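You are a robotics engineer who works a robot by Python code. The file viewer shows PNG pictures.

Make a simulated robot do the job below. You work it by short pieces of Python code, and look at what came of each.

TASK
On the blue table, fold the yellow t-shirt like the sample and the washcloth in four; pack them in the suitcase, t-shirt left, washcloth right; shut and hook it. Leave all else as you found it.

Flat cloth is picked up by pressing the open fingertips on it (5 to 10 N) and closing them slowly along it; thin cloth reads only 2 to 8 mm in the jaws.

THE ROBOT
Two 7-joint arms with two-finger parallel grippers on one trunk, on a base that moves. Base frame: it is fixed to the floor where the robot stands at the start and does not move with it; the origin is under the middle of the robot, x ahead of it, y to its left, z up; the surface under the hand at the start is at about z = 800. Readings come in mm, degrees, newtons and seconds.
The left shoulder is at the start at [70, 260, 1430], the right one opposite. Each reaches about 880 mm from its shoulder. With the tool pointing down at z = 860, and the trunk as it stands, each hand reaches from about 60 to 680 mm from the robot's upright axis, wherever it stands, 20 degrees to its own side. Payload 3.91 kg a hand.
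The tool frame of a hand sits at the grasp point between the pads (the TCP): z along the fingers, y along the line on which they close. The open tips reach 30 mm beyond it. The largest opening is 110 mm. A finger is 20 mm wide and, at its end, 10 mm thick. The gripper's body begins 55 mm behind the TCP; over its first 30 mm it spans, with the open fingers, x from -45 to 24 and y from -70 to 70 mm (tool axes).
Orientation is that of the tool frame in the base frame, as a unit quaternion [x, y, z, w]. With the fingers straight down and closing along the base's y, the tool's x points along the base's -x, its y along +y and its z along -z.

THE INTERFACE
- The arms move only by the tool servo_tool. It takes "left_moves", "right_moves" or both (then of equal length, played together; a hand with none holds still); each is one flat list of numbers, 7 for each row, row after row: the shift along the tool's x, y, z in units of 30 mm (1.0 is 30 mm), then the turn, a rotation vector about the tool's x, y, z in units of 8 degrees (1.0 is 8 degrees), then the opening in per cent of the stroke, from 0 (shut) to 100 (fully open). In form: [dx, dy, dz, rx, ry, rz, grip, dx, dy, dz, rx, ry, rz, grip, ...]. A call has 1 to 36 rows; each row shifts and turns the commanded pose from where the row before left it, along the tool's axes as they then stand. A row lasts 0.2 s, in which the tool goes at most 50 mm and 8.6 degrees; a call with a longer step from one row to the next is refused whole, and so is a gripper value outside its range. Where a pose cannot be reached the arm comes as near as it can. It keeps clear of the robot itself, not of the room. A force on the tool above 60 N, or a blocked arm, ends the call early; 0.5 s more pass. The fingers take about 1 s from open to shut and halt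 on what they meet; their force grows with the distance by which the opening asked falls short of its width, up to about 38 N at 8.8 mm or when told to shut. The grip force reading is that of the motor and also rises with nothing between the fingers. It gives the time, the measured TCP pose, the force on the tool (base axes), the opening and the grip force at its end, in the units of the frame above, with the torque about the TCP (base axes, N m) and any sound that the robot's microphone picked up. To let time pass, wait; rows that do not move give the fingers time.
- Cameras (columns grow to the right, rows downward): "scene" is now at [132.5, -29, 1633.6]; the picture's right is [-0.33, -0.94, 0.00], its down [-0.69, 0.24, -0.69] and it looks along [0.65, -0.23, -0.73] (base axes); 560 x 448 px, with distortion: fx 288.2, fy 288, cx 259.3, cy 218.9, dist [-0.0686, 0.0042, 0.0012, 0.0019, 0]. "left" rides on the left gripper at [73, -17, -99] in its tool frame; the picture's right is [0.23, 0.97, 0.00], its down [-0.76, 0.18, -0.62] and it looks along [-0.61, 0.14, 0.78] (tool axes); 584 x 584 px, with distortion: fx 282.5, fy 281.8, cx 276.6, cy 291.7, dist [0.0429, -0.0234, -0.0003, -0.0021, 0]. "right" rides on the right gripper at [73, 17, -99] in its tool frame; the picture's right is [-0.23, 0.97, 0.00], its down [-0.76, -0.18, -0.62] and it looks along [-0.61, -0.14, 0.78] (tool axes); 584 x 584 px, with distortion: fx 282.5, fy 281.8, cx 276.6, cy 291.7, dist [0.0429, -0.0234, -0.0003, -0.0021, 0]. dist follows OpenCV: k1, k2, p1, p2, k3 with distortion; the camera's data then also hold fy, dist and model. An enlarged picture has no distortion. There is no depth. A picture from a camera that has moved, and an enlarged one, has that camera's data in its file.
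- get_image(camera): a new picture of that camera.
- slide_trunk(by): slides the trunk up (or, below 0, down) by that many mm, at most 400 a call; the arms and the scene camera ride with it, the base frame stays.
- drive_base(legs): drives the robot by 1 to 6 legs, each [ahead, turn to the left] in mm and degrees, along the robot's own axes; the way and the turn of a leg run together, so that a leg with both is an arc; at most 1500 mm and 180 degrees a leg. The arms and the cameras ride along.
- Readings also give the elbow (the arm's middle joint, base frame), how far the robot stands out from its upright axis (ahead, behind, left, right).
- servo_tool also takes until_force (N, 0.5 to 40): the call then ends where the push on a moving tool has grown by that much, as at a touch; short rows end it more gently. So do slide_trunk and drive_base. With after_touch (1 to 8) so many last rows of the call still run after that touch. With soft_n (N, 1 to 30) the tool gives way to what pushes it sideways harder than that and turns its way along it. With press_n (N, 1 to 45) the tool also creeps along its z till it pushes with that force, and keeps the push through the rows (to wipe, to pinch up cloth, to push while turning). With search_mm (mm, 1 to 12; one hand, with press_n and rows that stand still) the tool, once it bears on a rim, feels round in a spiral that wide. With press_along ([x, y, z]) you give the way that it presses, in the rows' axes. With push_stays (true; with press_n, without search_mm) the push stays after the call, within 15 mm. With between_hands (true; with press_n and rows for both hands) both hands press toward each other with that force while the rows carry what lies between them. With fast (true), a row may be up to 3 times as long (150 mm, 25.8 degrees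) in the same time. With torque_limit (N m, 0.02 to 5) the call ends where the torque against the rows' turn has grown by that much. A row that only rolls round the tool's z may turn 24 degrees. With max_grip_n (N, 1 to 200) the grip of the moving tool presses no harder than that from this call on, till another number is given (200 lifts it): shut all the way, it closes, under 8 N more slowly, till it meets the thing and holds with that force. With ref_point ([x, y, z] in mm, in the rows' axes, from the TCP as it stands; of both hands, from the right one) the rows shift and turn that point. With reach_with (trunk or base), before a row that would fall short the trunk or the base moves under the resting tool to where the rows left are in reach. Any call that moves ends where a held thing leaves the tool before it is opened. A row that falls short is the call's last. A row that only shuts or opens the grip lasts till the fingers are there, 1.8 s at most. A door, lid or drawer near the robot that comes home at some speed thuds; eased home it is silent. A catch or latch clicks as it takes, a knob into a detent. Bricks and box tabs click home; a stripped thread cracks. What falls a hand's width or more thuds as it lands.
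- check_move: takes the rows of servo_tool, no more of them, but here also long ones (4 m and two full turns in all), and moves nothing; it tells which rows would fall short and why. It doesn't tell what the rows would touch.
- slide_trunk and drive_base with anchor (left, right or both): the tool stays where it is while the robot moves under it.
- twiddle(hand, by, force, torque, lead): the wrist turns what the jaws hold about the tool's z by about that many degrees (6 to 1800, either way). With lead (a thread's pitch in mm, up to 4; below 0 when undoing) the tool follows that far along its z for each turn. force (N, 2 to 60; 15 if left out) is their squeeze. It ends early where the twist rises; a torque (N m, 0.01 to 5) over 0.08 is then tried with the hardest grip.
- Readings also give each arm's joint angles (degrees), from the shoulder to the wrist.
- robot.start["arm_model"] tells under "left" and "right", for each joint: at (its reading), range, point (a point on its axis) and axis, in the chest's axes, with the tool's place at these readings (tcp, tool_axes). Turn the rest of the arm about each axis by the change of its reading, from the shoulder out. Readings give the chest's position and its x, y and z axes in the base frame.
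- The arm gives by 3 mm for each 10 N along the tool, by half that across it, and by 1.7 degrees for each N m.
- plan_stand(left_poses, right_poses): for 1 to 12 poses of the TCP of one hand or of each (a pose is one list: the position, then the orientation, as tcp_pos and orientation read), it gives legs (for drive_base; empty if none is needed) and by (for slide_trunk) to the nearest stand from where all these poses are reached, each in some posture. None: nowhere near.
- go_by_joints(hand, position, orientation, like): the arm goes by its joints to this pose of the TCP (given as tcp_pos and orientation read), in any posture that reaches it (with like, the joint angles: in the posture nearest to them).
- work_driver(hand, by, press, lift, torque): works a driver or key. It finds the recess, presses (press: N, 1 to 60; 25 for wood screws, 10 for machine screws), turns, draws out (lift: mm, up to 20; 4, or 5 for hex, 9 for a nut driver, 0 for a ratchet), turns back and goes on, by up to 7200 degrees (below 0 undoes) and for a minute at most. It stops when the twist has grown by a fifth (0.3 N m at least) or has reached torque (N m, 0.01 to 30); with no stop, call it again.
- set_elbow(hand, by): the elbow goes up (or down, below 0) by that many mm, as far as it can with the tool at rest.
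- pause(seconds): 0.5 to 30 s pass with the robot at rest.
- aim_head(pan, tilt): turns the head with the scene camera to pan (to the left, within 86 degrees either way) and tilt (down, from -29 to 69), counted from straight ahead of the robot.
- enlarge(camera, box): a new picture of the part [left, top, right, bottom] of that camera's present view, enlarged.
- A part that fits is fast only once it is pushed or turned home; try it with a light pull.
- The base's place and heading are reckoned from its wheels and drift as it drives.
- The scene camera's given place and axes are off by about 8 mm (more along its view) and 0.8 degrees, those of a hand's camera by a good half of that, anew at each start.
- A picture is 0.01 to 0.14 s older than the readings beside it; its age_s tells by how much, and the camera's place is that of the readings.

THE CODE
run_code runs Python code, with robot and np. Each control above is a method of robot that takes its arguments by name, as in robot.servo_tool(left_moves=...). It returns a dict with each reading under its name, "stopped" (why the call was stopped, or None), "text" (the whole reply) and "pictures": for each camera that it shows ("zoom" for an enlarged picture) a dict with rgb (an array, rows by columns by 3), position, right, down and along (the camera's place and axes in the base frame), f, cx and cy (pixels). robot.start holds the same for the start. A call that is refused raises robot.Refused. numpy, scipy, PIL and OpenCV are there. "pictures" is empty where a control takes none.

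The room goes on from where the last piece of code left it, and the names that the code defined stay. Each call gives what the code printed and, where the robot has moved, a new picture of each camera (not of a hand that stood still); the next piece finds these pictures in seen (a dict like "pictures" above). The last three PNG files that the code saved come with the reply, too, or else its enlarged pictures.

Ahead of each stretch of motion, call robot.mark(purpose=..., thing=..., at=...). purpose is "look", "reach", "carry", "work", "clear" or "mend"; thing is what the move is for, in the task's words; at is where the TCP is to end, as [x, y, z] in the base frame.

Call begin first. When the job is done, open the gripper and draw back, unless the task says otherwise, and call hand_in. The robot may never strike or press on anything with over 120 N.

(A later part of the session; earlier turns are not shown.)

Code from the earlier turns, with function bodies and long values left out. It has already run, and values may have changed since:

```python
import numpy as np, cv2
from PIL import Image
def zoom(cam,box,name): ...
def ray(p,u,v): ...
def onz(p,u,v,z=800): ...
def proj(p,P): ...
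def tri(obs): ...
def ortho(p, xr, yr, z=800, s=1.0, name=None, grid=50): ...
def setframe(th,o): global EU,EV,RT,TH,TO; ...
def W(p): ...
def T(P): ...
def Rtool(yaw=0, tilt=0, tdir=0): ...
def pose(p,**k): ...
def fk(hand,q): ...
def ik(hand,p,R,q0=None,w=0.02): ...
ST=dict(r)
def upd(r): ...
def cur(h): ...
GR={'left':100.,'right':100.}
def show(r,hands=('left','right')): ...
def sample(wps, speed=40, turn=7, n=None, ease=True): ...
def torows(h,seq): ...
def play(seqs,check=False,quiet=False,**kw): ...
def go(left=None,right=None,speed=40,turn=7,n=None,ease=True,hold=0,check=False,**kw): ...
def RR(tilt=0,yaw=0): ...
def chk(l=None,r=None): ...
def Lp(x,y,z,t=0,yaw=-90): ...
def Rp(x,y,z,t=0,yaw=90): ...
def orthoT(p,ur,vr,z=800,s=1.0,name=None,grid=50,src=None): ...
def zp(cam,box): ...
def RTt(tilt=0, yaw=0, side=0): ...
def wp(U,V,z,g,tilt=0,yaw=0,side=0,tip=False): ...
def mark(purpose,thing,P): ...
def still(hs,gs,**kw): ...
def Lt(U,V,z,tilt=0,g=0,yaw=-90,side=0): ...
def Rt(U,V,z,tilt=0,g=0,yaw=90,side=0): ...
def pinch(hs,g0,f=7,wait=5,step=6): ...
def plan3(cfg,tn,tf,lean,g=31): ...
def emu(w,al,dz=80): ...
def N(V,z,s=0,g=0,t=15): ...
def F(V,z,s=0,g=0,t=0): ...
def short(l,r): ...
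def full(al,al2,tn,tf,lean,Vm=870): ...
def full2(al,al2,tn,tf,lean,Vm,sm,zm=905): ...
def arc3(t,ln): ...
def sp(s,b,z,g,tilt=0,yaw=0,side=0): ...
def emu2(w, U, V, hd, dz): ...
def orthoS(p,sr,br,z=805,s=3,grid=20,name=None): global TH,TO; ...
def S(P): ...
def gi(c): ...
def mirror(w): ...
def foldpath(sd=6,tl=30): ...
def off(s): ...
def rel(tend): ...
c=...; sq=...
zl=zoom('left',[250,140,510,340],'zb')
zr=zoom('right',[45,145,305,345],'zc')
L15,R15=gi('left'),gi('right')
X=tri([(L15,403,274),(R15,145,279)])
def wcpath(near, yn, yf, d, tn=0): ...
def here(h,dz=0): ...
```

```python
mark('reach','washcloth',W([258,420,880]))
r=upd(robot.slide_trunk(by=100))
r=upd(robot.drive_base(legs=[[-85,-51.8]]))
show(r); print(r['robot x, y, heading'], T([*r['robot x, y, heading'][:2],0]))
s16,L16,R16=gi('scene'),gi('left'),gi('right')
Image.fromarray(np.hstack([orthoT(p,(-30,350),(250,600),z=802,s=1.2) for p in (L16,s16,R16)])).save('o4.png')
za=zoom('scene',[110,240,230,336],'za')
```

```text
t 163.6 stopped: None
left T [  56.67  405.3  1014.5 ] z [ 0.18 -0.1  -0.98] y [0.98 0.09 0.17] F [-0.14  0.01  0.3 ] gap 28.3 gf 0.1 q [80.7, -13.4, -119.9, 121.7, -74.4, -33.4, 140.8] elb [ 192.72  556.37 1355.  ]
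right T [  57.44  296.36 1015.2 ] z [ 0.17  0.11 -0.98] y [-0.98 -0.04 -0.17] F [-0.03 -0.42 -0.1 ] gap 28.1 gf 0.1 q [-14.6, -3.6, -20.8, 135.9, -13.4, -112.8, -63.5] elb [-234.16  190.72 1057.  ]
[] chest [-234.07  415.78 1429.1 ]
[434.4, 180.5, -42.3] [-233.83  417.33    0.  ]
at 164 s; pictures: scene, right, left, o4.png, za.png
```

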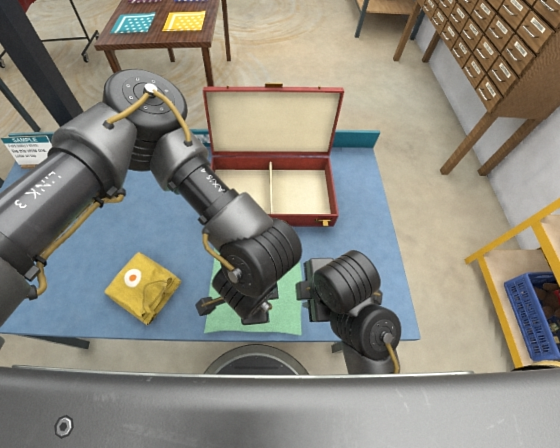

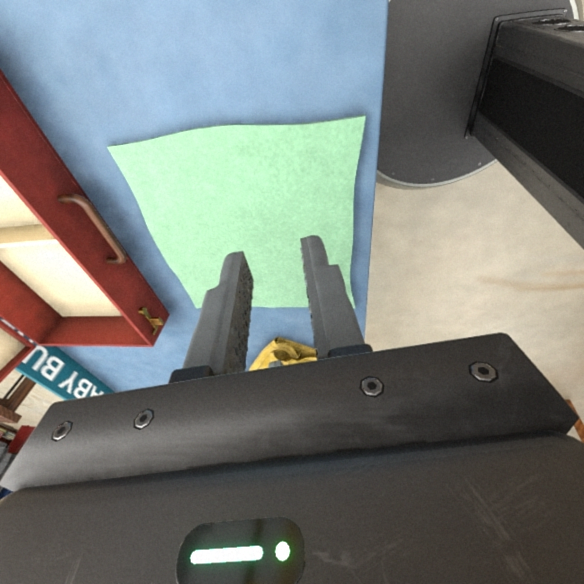

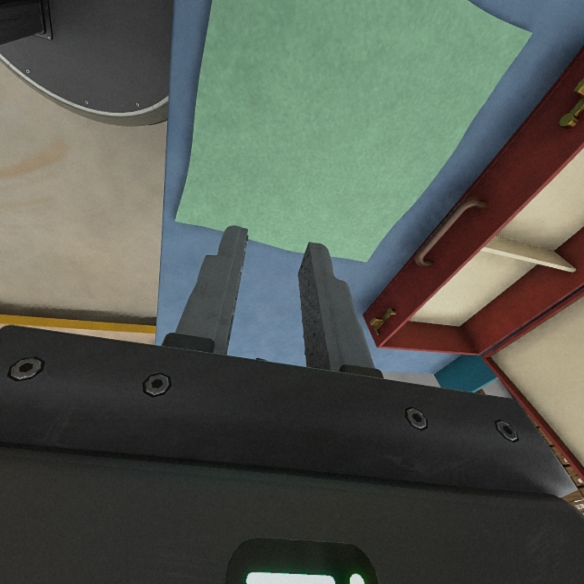

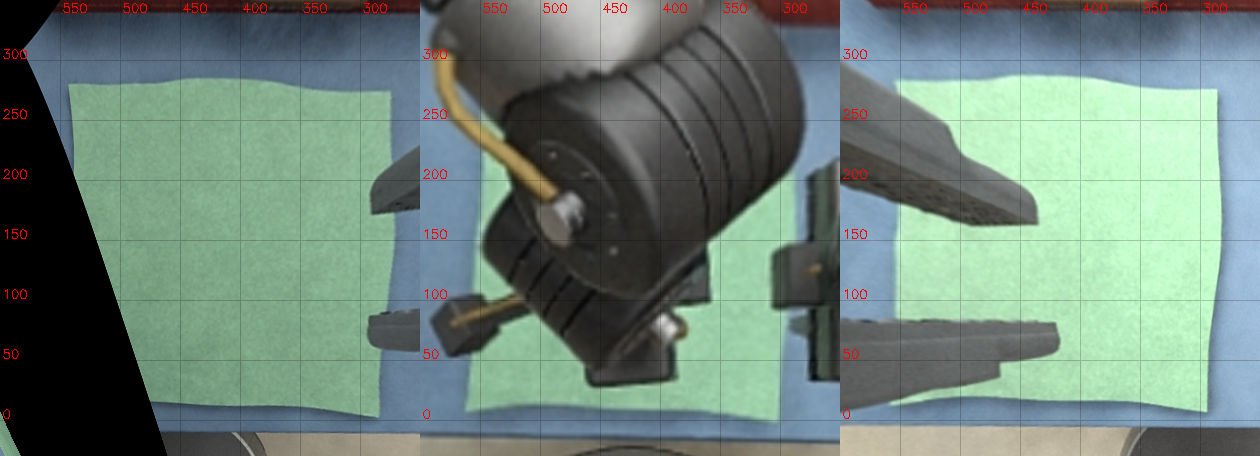

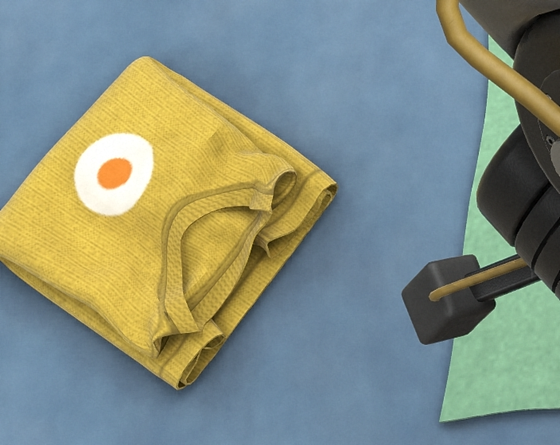

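```python
YL=-181;YR=179
lw=[wp(190,412,930,31,4,-130,tip=True),wp(271,414,850,31,0,YL,tip=True)]
rw=[wp(40,335,925,31,6,135,tip=True),wp(28,422,850,31,0,YR,tip=True)]
c=go(lw,rw,check=True)
def lay1(tn,sd,Ve=482):
    P=[(0,803,0),(0,870,.5),(-60,945,1),(-20,910,.8),(25,858,.4),(Ve-418,808,0),(Ve-418,860,.3)]
    return [wp(271,414+dv,z,0,0,YL,sd*k,tip=True) for dv,z,k in P],[wp(28,422+dv,z,0,tn*k,YR,sd*k,tip=True) for dv,z,k in P]
for tn,sd in [(0,0),(8,0),(0,8),(8,8)]:
    l,r_=lay1(tn,sd); print(tn,sd,short(lw+l,rw+r_))
```

```text
16 rows: every row is in reach
0 0 right hand would fall short: row 5 (row 5: joint 6 at its end (1 is at the shoulder); short by 18.0 mm and 0.0 degrees; the last pose is in reach with the trunk moved by -450.0 mm)
8 0 every row is in reach
0 8 every row is in reach
8 8 every row is in reach
at 164 s; pictures: scene
```

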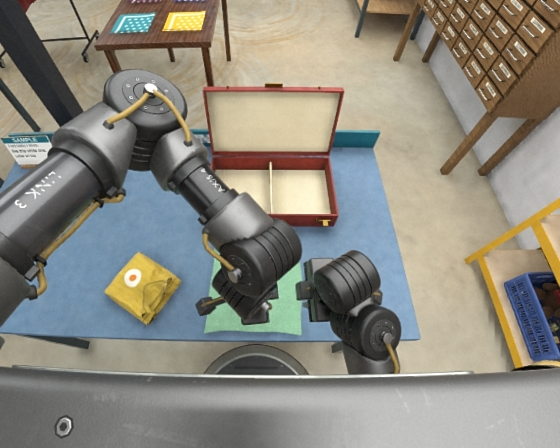

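```python
mark('reach','washcloth',W([271,414,832]))
r=go(lw,rw)
L17,R17=gi('left'),gi('right')
Image.fromarray(np.hstack([orthoT(p,(-30,350),(250,600),z=802,s=1.8,grid=20) for p in (L17,R17)])).save('o4.png')
```

```text
t 167.5 stopped: None
left T [271.02 414.29 880.  ] z [ 0. -0. -1.] y [-0.01 -1.    0.  ] F [0.01 0.14 0.2 ] gap 34.3 gf 0.1 q [68.8, -9.4, -122.3, 52.9, -55.0, -0.7, -21.8] elb [ 176.58  582.15 1281.  ]
right T [ 28.12 421.57 880.  ] z [ 0.  0. -1.] y [-0.02 -1.    0.  ] F [-0.16 -0.27 -0.2 ] gap 34.1 gf 0.1 q [-4.7, -4.0, -40.1, 99.5, -35.8, -100.4, -104.4] elb [-174.01  201.21 1053.  ]
["left joints allow a turn about the tool's z of: [170.0, -280.0]", "right joints allow a turn about the tool's z of: [340.0, -50.0]"] chest [-233.92  415.91 1429.4 ]
at 167 s; pictures: scene, right, left, o4.png
```

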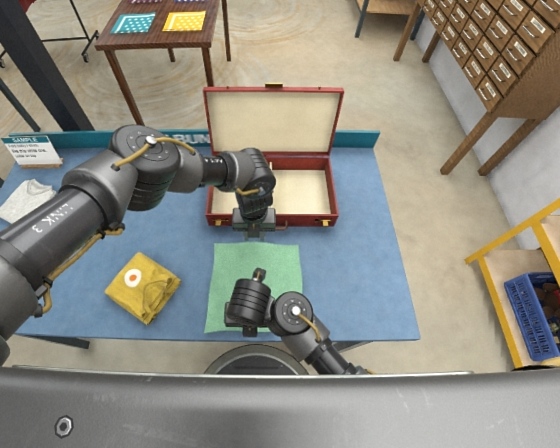

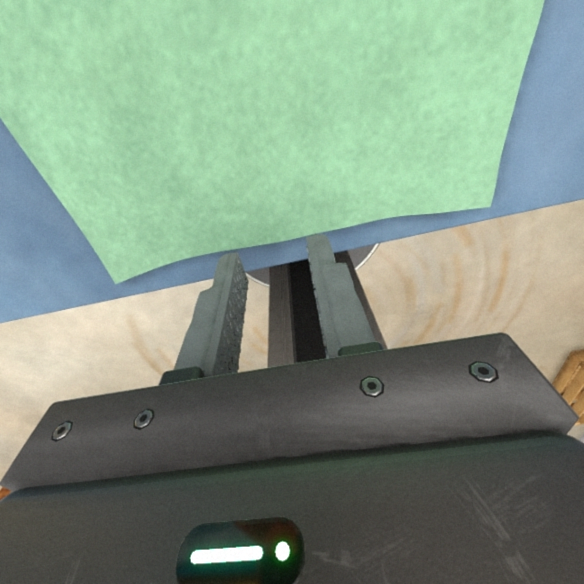

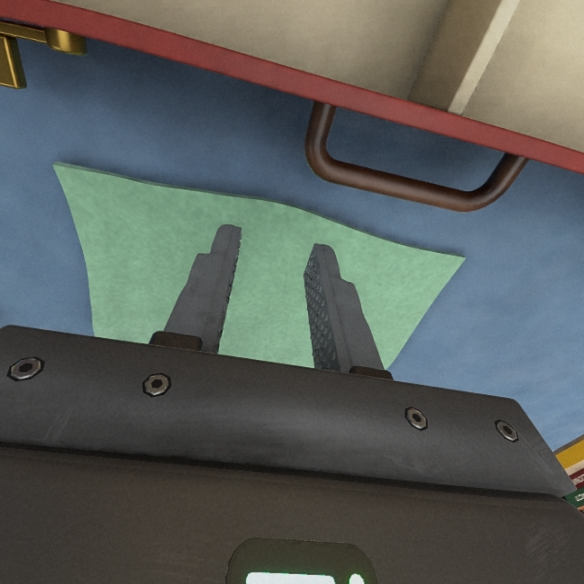

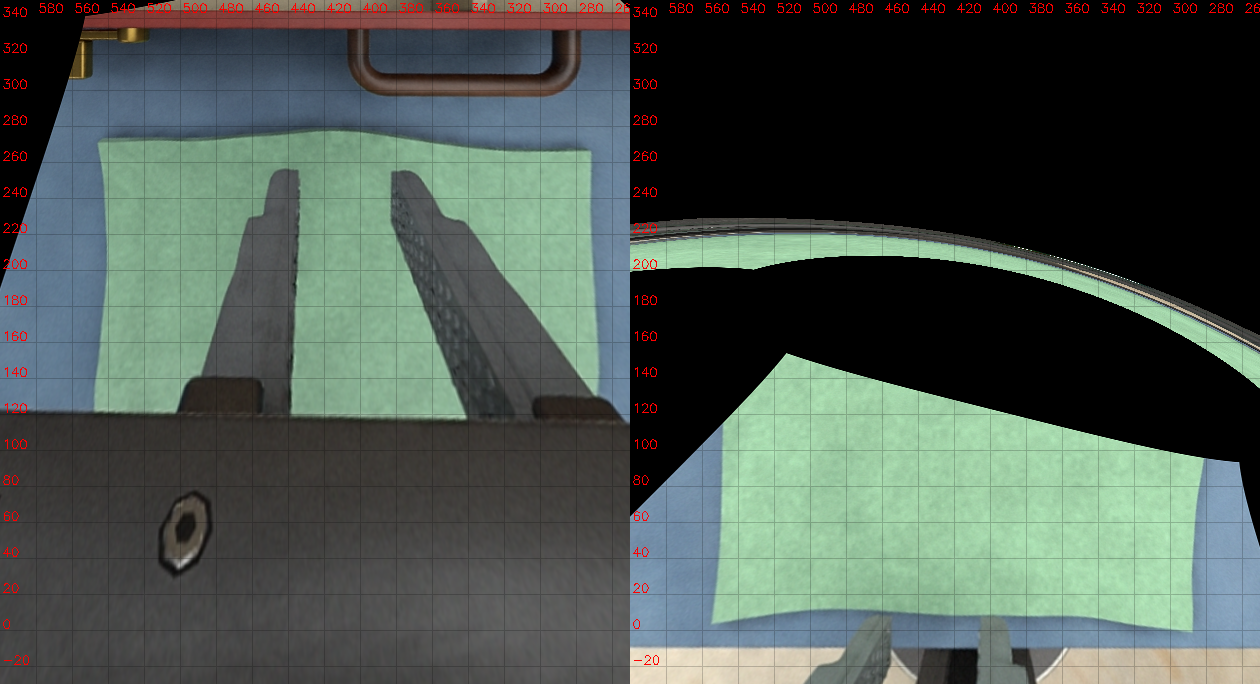

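```python
r=go([wp(263,409,808,31,0,-178,tip=True)],[wp(24,419,808,31,0,182,tip=True)],speed=20,quiet=True)
r=pinch(['left','right'],31,f=7,wait=5)
zoom('left',[180,150,380,350],'zb');zoom('right',[170,150,370,350],'zc');
```

```text
t 172.9 stopped: None
left T [263.09 408.61 833.4 ] z [-0.  0. -1.] y [ 0.03 -1.   -0.  ] F [-0.55  1.38  8.3 ] gap 4.3 gf 23.5 q [60.8, -13.9, -122.2, 37.3, -53.4, 0.5, -28.0] elb [ 145.13  554.32 1239.  ]
right T [ 24.03 419.55 833.7 ] z [ 0.  0. -1.] y [ 0.04 -1.    0.  ] F [ 0.96 -1.69  5.6 ] gap 3.8 gf 37.9 q [-0.6, -0.1, -46.1, 90.9, -36.2, -90.8, -100.7] elb [-149.92  177.   1051.  ]
["left joints allow a turn about the tool's z of: [160.0, -290.0]", "right joints allow a turn about the tool's z of: [240.0, -120.0]"] chest [-234.97  416.05 1429.8 ]
at 173 s; pictures: scene, right, left, zb.png, zc.png
```

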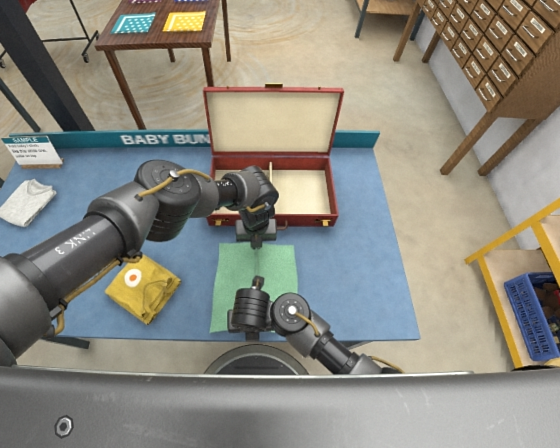

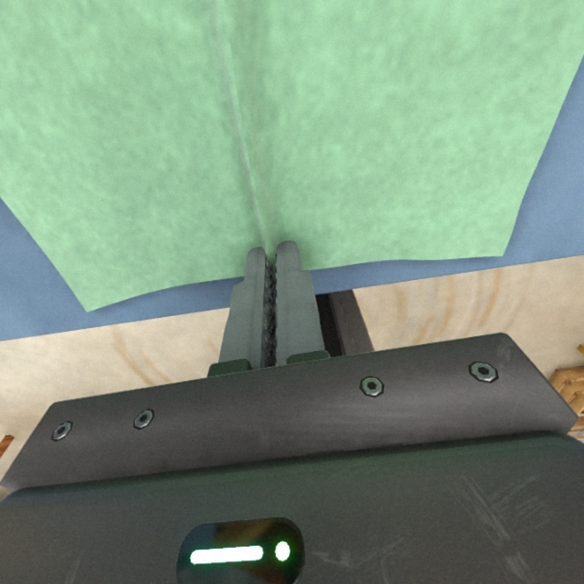

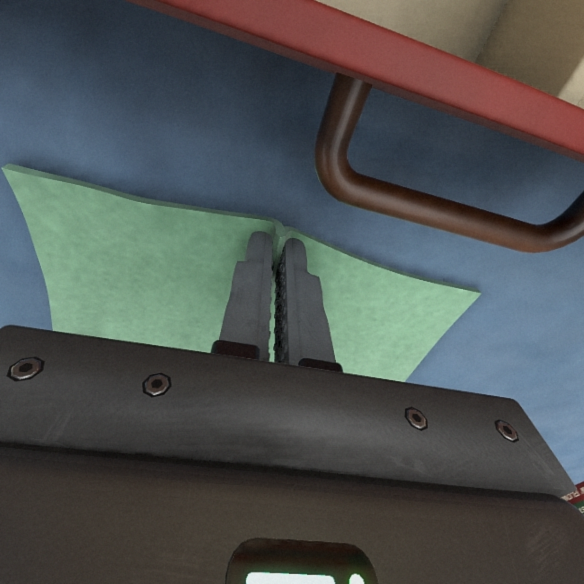

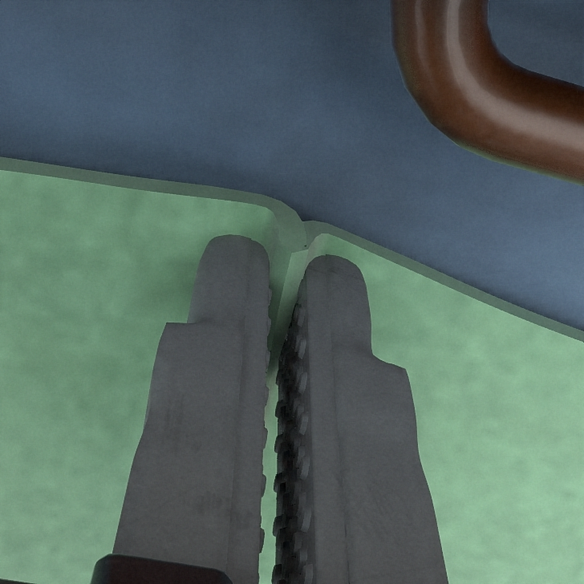

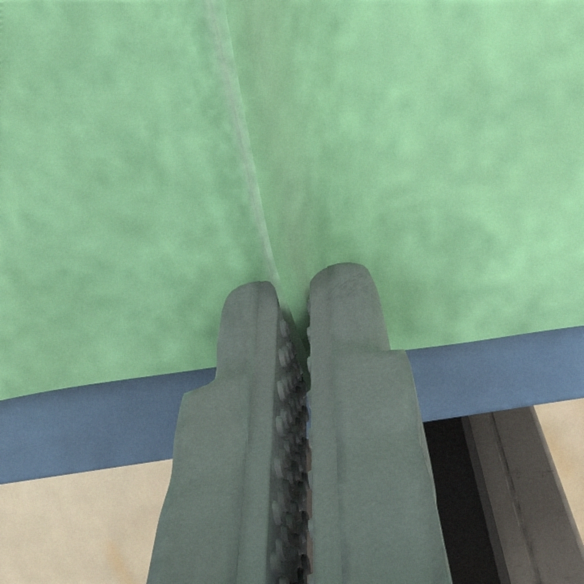

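```python
def lay1(s0,s1):
    P=[(0,411,830,0),(.3,395,885,.5),(.8,350,935,1),(1,332,936,1),(1,347,914,.9),(1,380,889,.6),(1,416,860,.2),(1,452,831,-.5),(1,474,813,-1)]
    def sd(k): return s0*k if k>0 else s1*k
    l=[wp(263,V-3*(1-a),z,0,0,-178-2*a,sd(k),tip=True) for a,V,z,k in P]
    rr=[wp(23.7,V+8*(1-a),z,0,max(k,0)*4,182-2*a,sd(k),tip=True) for a,V,z,k in P]
    return l,rr
for s0,s1 in [(6,20),(6,12),(8,6),(8,0)]:
    l,rr=lay1(s0,s1); sq=sample({'left':l,'right':rr},speed=22,turn=5)
    for h in sq: sq[h]=[(*cur(h),0)]+sq[h]
    print(s0,s1); c=play(sq,check=True)
    if 'every row' in c['text']: break
if 'every row' in c['text']:
    mark('work','washcloth',l[-1][0])
    r=play(sq)
    za=zoom('scene',[190,220,340,350],'za')
```

```text
6 20
21 rows: right hand would fall short: row 19, 20, 21 (row 19: the arm would meet the robot's body; short by 13.0 mm and 4.0 degrees; the last pose is in reach with the trunk moved by -750.0 mm; with reach_with the robot looks for a place from which the rows are in reach)
6 12
20 rows: left hand would fall short: row 10 (row 10: the arm would meet the robot's body; short by 4.0 mm and 0.0 degrees; another posture of the arm reaches the last pose; with reach_with the robot looks for a place from which the rows are in reach)
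right hand would fall short: row 19 (row 19: the arm would meet the robot's body; short by 9.0 mm and 2.0 degrees; the last pose is in reach with the trunk moved by -550.0 mm; with reach_with the robot looks for a place from which the rows are in reach)
8 6
20 rows: left hand would fall short: row 10 (row 10: the arm would meet the robot's body; short by 15.0 mm and 0.0 degrees; another posture of the arm reaches the last pose; with reach_with the robot looks for a place from which the rows are in reach)
8 0
20 rows: left hand would fall short: row 10 (row 10: the arm would meet the robot's body; short by 14.0 mm and 0.0 degrees; another posture of the arm reaches the last pose; with reach_with the robot looks for a place from which the rows are in reach)
at 173 s; pictures: scene
```

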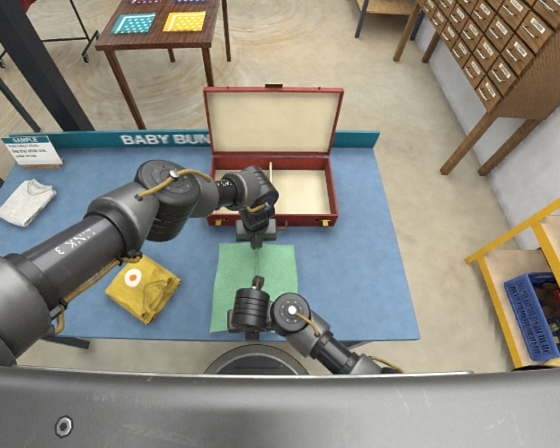

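```python
def lay1(sl0,sl1,sr0,sr1,dv=0):
    P=[(0,411,830,0),(.3,395,885,.5),(.8,352,935,1),(1,334,936,1),(1,348,914,.9),(1,380,889,.6),(1,416,860,.2),(1,452,831,-.5),(1,474,813,-1)]
    l=[wp(263,V+dv*a-3*(1-a),z,0,0,-178-2*a,(sl0*k if k>0 else sl1*k),tip=True) for a,V,z,k in P]
    rr=[wp(23.7,V+dv*a+8*(1-a),z,0,max(k,0)*4,182-2*a,(sr0*k if k>0 else sr1*k),tip=True) for a,V,z,k in P]
    return l,rr
for a in [(0,15,6,6),(0,15,6,3),(0,10,8,0)]:
    l,rr=lay1(*a); sq=sample({'left':l,'right':rr},speed=22,turn=5)
    for h in sq: sq[h]=[(*cur(h),0)]+sq[h]
    print(a); c=play(sq,check=True)
    if 'every row' in c['text']: break
if 'every row' in c['text']:
    mark('work','washcloth',l[-1][0])
    r=play(sq)
    za=zoom('scene',[190,220,340,350],'za')
```

```text
(0, 15, 6, 6)
20 rows: every row is in reach
t 177.5 stopped: None
left T [262.69 481.96 840.  ] z [ 0.   -0.25 -0.97] y [ 0.   -0.97  0.25] F [-0.18 -0.56  0.8 ] gap 3.9 gf 38.1 q [63.1, 9.6, -116.7, 64.8, -38.8, -3.9, -33.3] elb [ 171.39  705.74 1247.  ]
right T [ 23.9  476.44 840.6 ] z [-0.   -0.11 -0.99] y [ 0.   -0.99  0.11] F [ 0.22 -1.01  1.9 ] gap 3.9 gf 38.1 q [5.5, -7.4, -56.0, 80.7, -29.8, -96.0, -95.0] elb [-114.24  228.72 1061.  ]
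["left joints allow a turn about the tool's z of: [160.0, -310.0]", "right joints allow a turn about the tool's z of: [140.0, 0.0]"] chest [-233.92  415.91 1429.5 ]
at 178 s; pictures: scene, right, left, za.png
```

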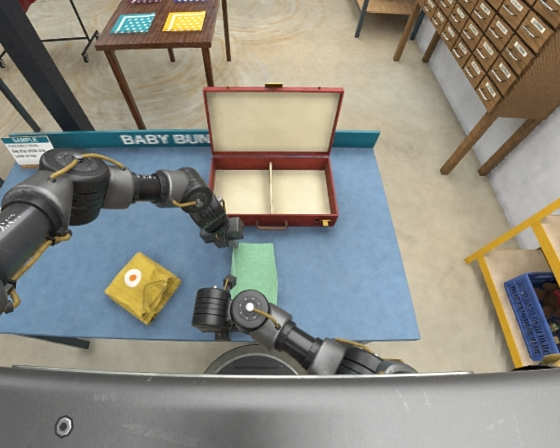

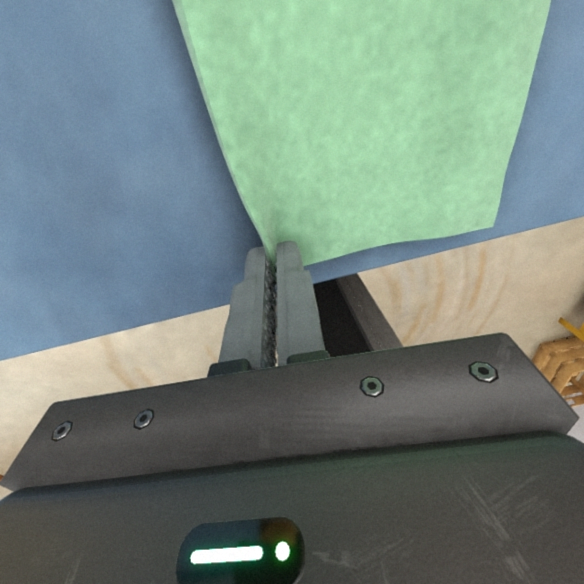

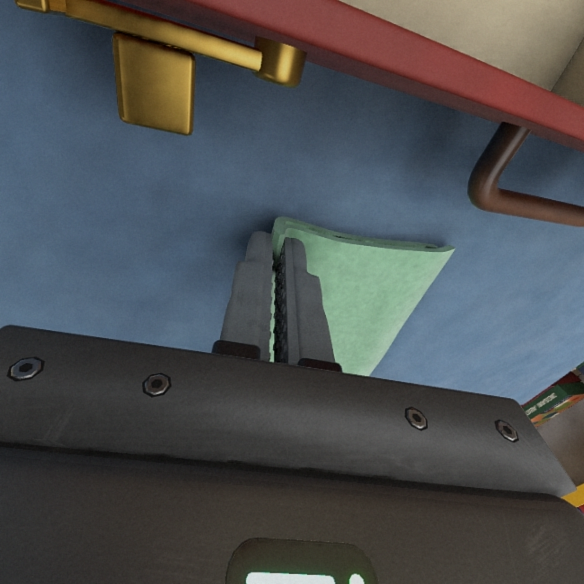

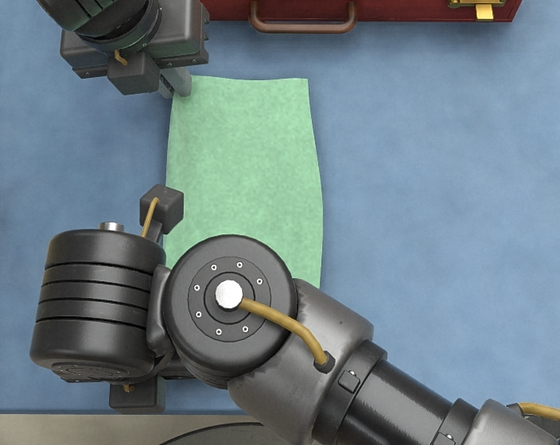

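```python
l0=[wp(263,476,815,12,0,-180,-14,tip=True),wp(263,479,818,26,0,-180,-12,tip=True),wp(263,482,826,31,0,-180,-10,tip=True),wp(261,486,848,31,0,-178,-8,tip=True)]
r0=[wp(24,475,815,12,0,180,-5,tip=True),wp(24,476,818,26,0,180,-3,tip=True),wp(24,476,826,31,0,180,0,tip=True),wp(25,468,848,31,1,178,3,tip=True)]
l1=[wp(215,505,868,36,0,-135,-6,tip=True),wp(143,474,850,40,0,-90,-6,tip=True)]
r1=[wp(65,375,868,36,4,135,6,tip=True),wp(143,368,850,40,0,90,6,tip=True)]
print(short(l0+l1,r0+r1))
def chain(first,rest,**k):
    # rows 'first' as given, then a smooth path through 'rest'
    sv=dict(ST);g=dict(GR)
    for h in first:
        ST[h+'_tcp_pos']=list(first[h][-1][0]);ST[h+'_orientation']=list(first[h][-1][1].as_quat());GR[h]=first[h][-1][2]
    try: sq=sample(rest,**k)
    finally: ST.update(sv);GR.update(g)
    return {h:list(first[h])+sq[h] for h in first}
sq=chain({'left':l0,'right':r0},{'left':l1,'right':r1},speed=30)
c=play(sq,check=True)
if 'every row' in c['text']:
    mark('clear','washcloth',l1[-1][0])
    r=play(sq)
    L18,R18=gi('left'),gi('right')
    Image.fromarray(np.hstack([orthoT(p,(-20,310),(320,530),z=806,s=2.4,grid=20) for p in (L18,R18)])).save('o4.png')
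```

```text
every row is in reach
19 rows: every row is in reach
t 182.2 stopped: None
left T [143.11 477.37 878.4 ] z [-0.   -0.11 -0.99] y [ 1. -0. -0.] F [0.09 0.35 0.1 ] gap 42.6 gf 0.0 q [53.2, 14.9, -97.2, 91.5, -65.5, -33.7, 69.8] elb [ 137.25  738.29 1203.  ]
right T [141.39 364.62 878.2 ] z [ 0.01  0.1  -0.99] y [-1.    0.   -0.01] F [-0.22 -0.06 -0.3 ] gap 42.8 gf 0.0 q [-0.1, -6.3, -25.5, 95.3, -4.7, -95.1, -60.6] elb [-139.53  209.02 1055.  ]
["left joints allow a turn about the tool's z of: [260.0, -110.0]", "right joints allow a turn about the tool's z of: [290.0, -60.0]"] chest [-233.68  416.25 1429.5 ]
at 182 s; pictures: scene, right, left, o4.png
```

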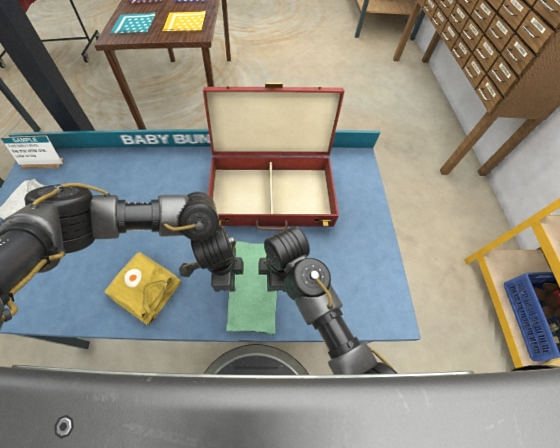

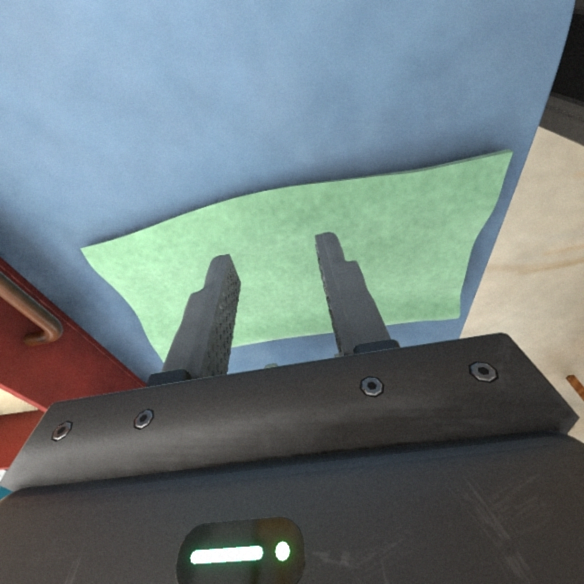

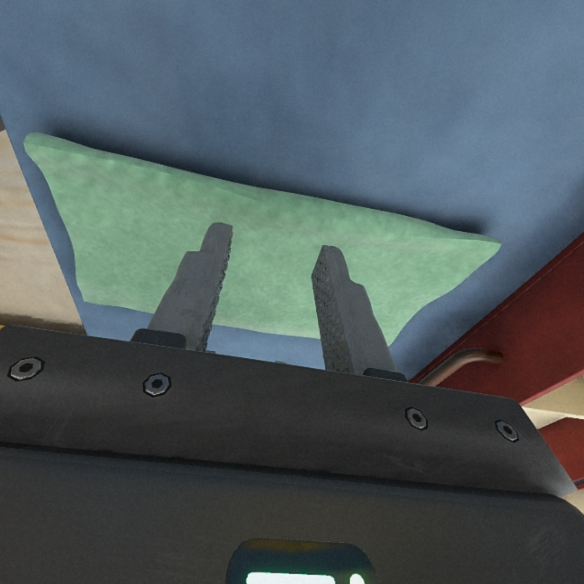

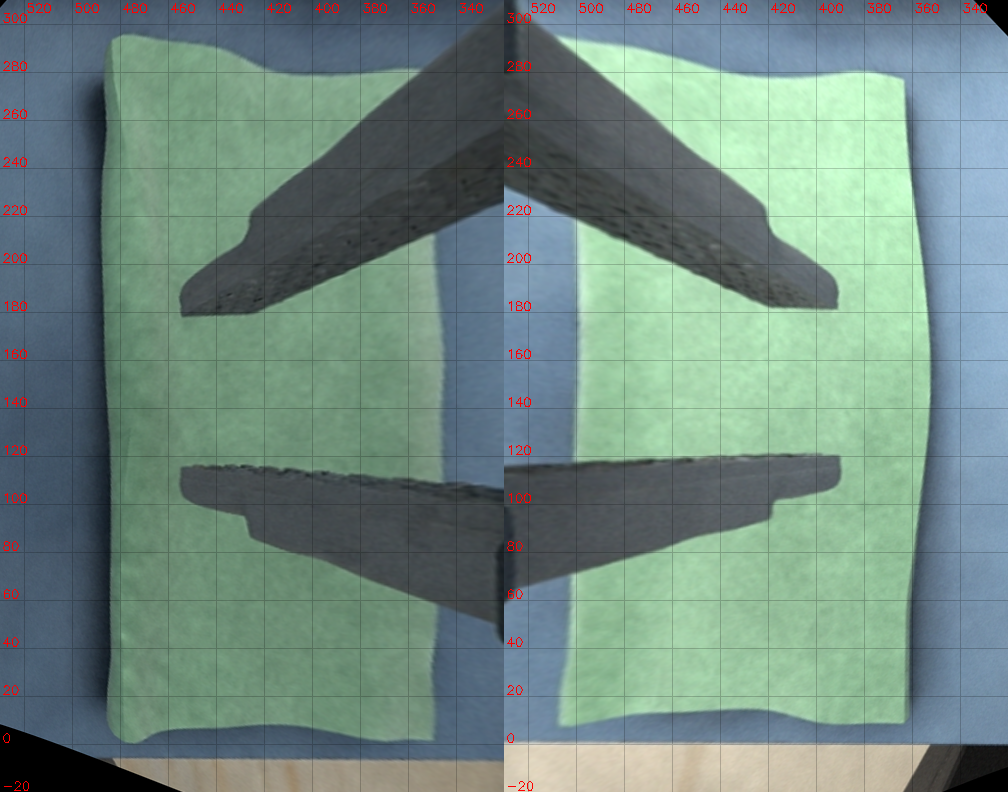

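```python
mark('reach','washcloth',W([146,471,836]))
r=go([wp(146,471,812,40,0,-90,-5,tip=True)],[wp(142,367,812,40,0,90,5,tip=True)],speed=20,quiet=True)
r=pinch(['left','right'],40,f=8,wait=5)
zoom('left',[180,150,380,350],'zb');zoom('right',[170,150,370,350],'zc');
```

```text
t 192.8 stopped: None
left T [145.38 472.7  836.6 ] z [-0.   -0.08 -1.  ] y [ 1. -0. -0.] F [-0.96 -0.58  8.2 ] gap 8.0 gf 7.7 q [50.1, 11.9, -98.9, 81.7, -60.2, -33.6, 62.8] elb [ 126.16  719.13 1185.  ]
right T [142.   365.29 836.5 ] z [ 0.   0.1 -1. ] y [-1.  0. -0.] F [0.52 0.46 8.1 ] gap 8.4 gf 28.5 q [0.9, -5.7, -26.1, 86.8, -4.9, -87.6, -59.8] elb [-133.46  205.18 1055.  ]
["left joints allow a turn about the tool's z of: [260.0, -270.0]", "right joints allow a turn about the tool's z of: [70.0, -260.0]"] chest [-235.18  416.13 1429.6 ]
at 193 s; pictures: scene, right, left, zb.png, zc.png
```

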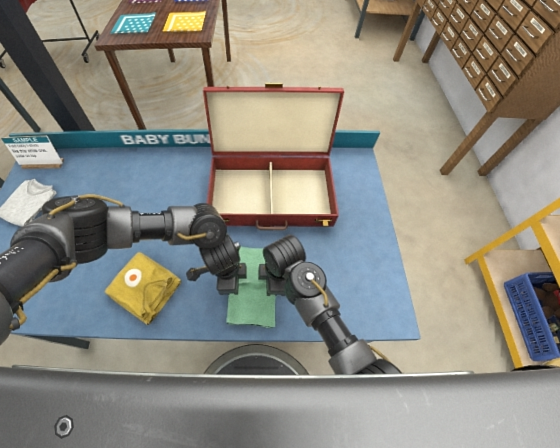

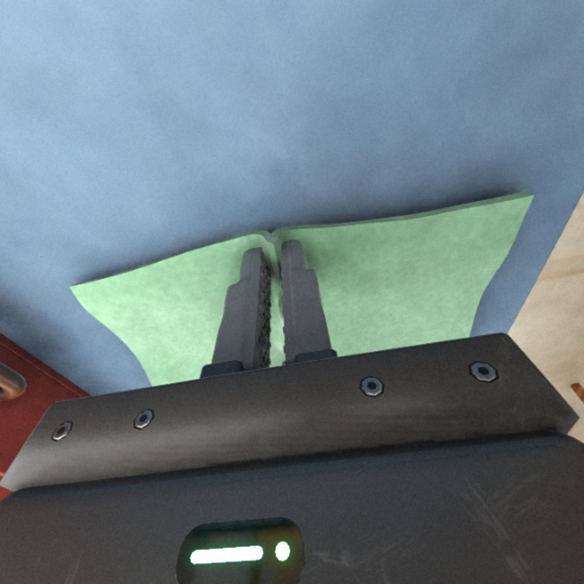

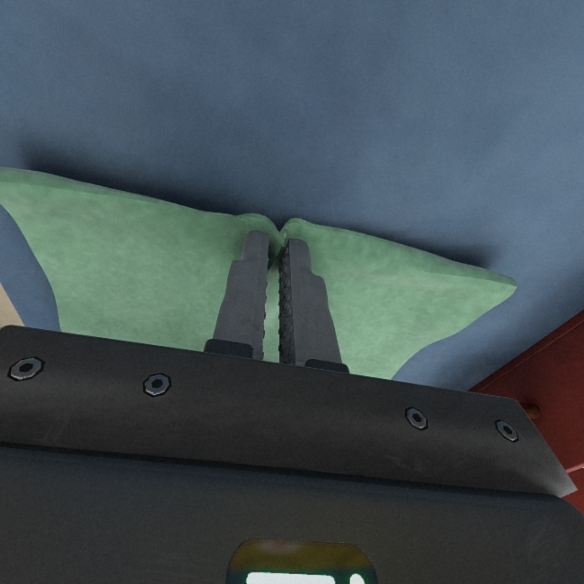

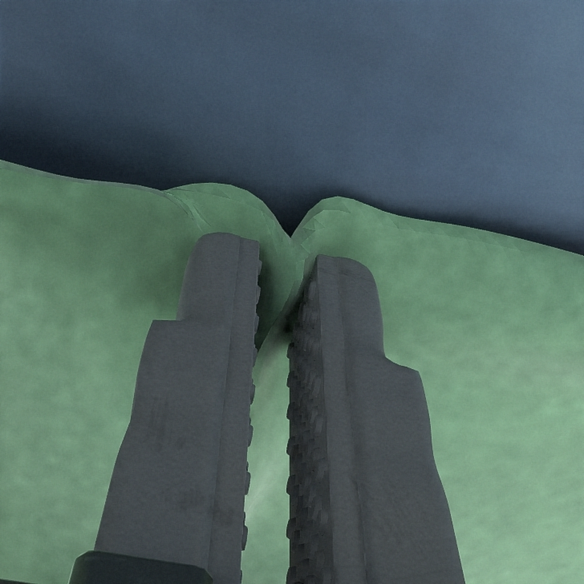

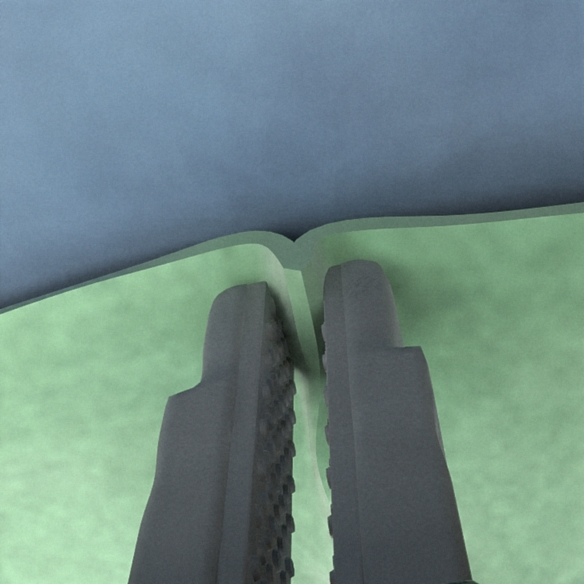

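```python
def lay2(t1,t2):
    P=[(0,146,832,0),(.3,170,890,.6),(.8,235,938,1),(1,258,940,1),(1,244,917,1),(1,212,892,1),(1,176,864,1),(1,141,837,1),(1,121,821,1)]
    tt=lambda k,z: k*(t2+(t1-t2)*(z-821)/119)
    return [wp(U+2*(1-a),470.5,z,0,tt(k,z),-90,-5,tip=True) for a,U,z,k in P],[wp(U-2*(1-a),368,z,0,tt(k,z),90,5,tip=True) for a,U,z,k in P]
for a in [(12,22),(18,22),(12,12)]:
    l,rr=lay2(*a); sq=sample({'left':l,'right':rr},speed=22,turn=5)
    for h in sq: sq[h]=[(*cur(h),0)]*2+sq[h]
    print(a); c=play(sq,check=True)
    if 'every row' in c['text']: break
if 'every row' in c['text']:
    mark('work','washcloth',l[-1][0])
    r=play(sq)
    zoom('left',[200,130,480,410],'zb');zoom('right',[80,130,360,410],'zc');za=zoom('scene',[190,220,340,350],'za')
```

```text
(12, 22)
21 rows: every row is in reach
t 197.4 stopped: None
left T [109.61 472.83 846.2 ] z [ 0.38 -0.08 -0.92] y [0.92 0.04 0.38] F [ 1.31 -0.58  2.7 ] gap 4.2 gf 38.2 q [50.0, 12.1, -114.8, 98.3, -45.4, -64.4, 72.7] elb [ 120.03  723.05 1178.  ]
right T [109.31 366.02 846.2 ] z [ 0.37  0.08 -0.92] y [-0.93  0.03 -0.37] F [0.13 0.91 2.7 ] gap 7.3 gf 24.4 q [10.9, 16.7, -72.2, 98.8, 15.1, -74.4, -31.1] elb [ -89.02   73.45 1067.  ]
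["left joints allow a turn about the tool's z of: [280.0, -270.0]", "right joints allow a turn about the tool's z of: [120.0, -280.0]"] chest [-234.19  416.07 1428.9 ]
at 198 s; pictures: scene, right, left, zb.png, zc.png, za.png
```

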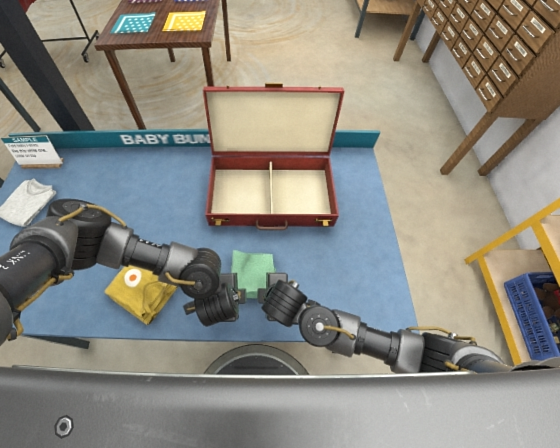

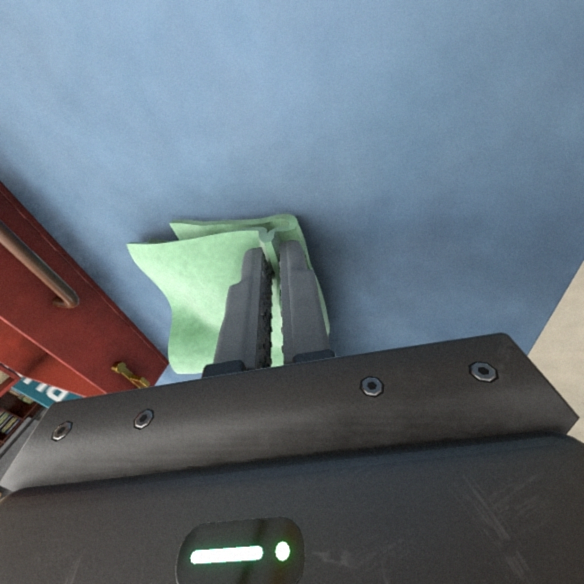

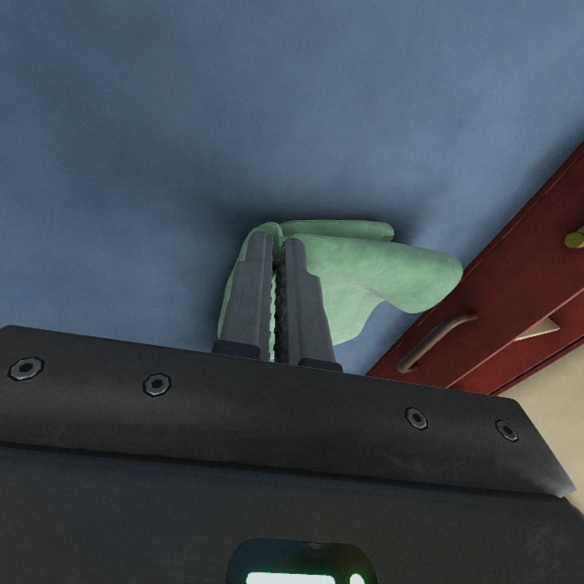

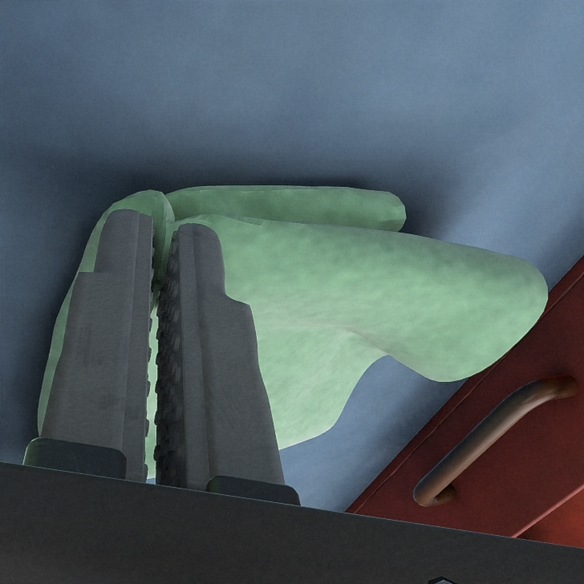

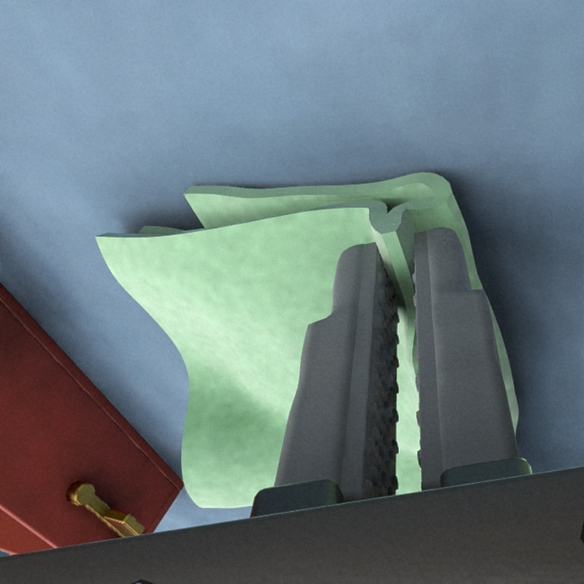

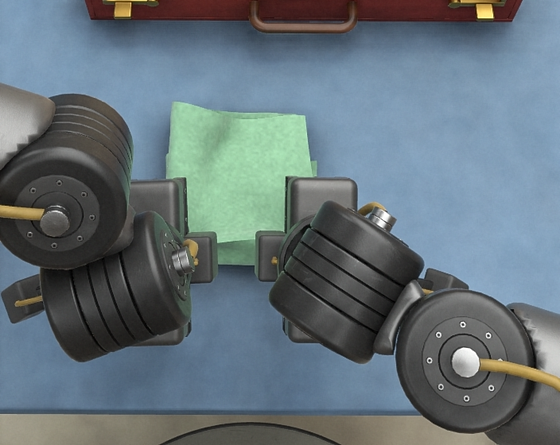

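```python
s19,L19,R19=gi('scene'),gi('left'),gi('right')
zs_=zoom('scene',[215,240,295,304],'za')
Image.fromarray(np.hstack([orthoT(p,(60,290),(330,510),z=806,s=2.4,grid=20) for p in (L19,zs_,R19)])).save('o4.png')
print('R lower corner',T(onz(R19,169,223,804)),'R top corner',T(onz(R19,126,243,810)),'R bulge',T(onz(R19,297,217,806)))
print('L lower',T(onz(L19,394,232,806)),'L top',T(onz(L19,462,268,820)))
```

```text
R lower corner [199.11 356.97 804.  ] R top corner [242.74 368.29 810.  ] R bulge [110.62 355.16 806.  ]
L lower [212.64 474.24 806.  ] L top [296.35 450.16 820.  ]
at 198 s; pictures: za.png, o4.png
```

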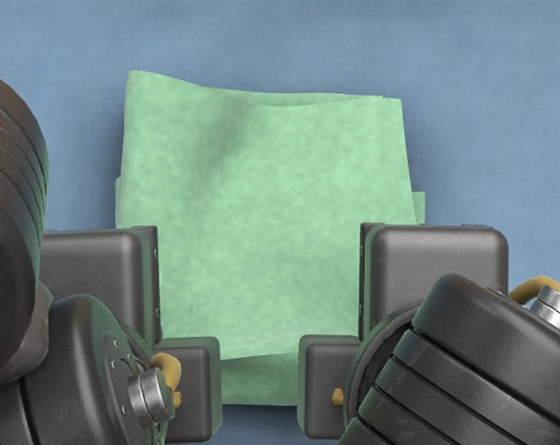

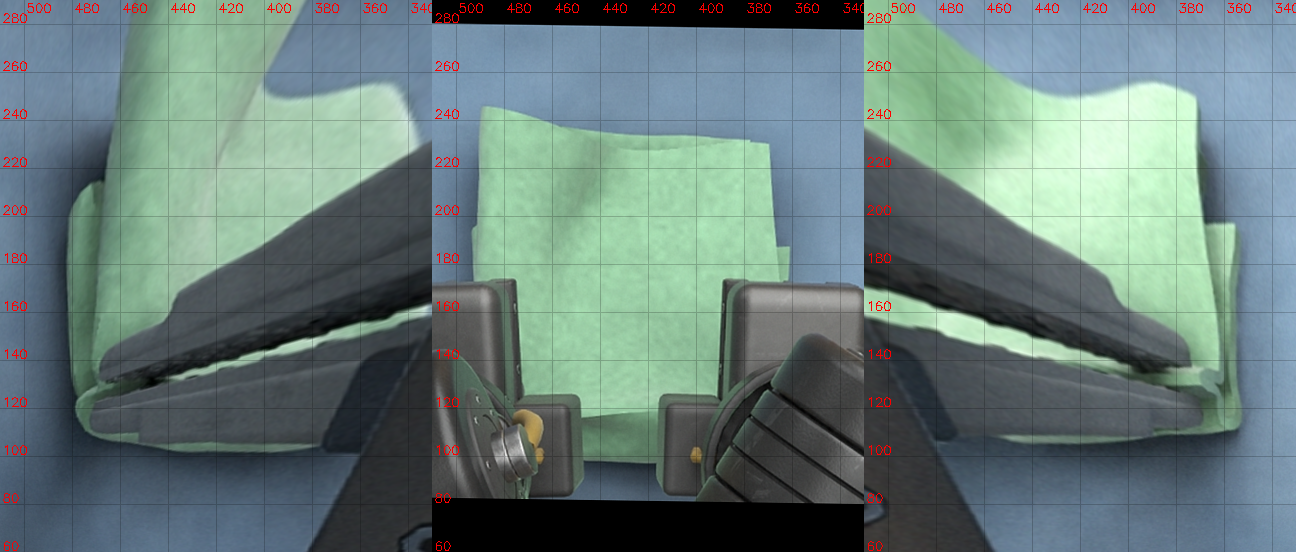

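```python
for t in (26,22,16,10):
    P=[(114,830,22),(98,834,(22+t)/2),(82,828,t),(75,821,t)]
    l=[wp(U,470.5,z,0,tt,-90,-5,tip=True) for U,z,tt in P]; rr=[wp(U,368,z,0,tt,90,5,tip=True) for U,z,tt in P]
    print(t); c=go(l,rr,speed=12,check=True)
    if 'every row' in c['text']: break
if 'every row' in c['text']:
    mark('work','washcloth',l[-1][0])
    r=go(l,rr,speed=12)
    zoom('left',[200,130,480,410],'zb');zoom('right',[80,130,360,410],'zc');za=zoom('scene',[210,250,300,322],'za')
```

```text
26
7 rows: every row is in reach
t 199.3 stopped: None
left T [ 62.92 472.78 847.9 ] z [ 0.44 -0.08 -0.89] y [0.9  0.04 0.44] F [ 1.08 -0.92  1.7 ] gap 4.1 gf 38.2 q [46.1, 10.3, -117.9, 102.2, -48.1, -75.3, 79.1] elb [ 102.31  711.38 1158.  ]
right T [ 62.38 365.49 847.5 ] z [ 0.43  0.08 -0.9 ] y [-0.9   0.03 -0.43] F [0.3  0.27 1.1 ] gap 7.2 gf 23.8 q [22.4, 19.0, -101.5, 102.0, 34.5, -76.8, -22.2] elb [ -34.     58.05 1088.  ]
["left joints allow a turn about the tool's z of: [290.0, -270.0]", "right joints allow a turn about the tool's z of: [190.0, -290.0]"] chest [-233.84  415.98 1429.8 ]
at 199 s; pictures: scene, right, left, zb.png, zc.png, za.png
```

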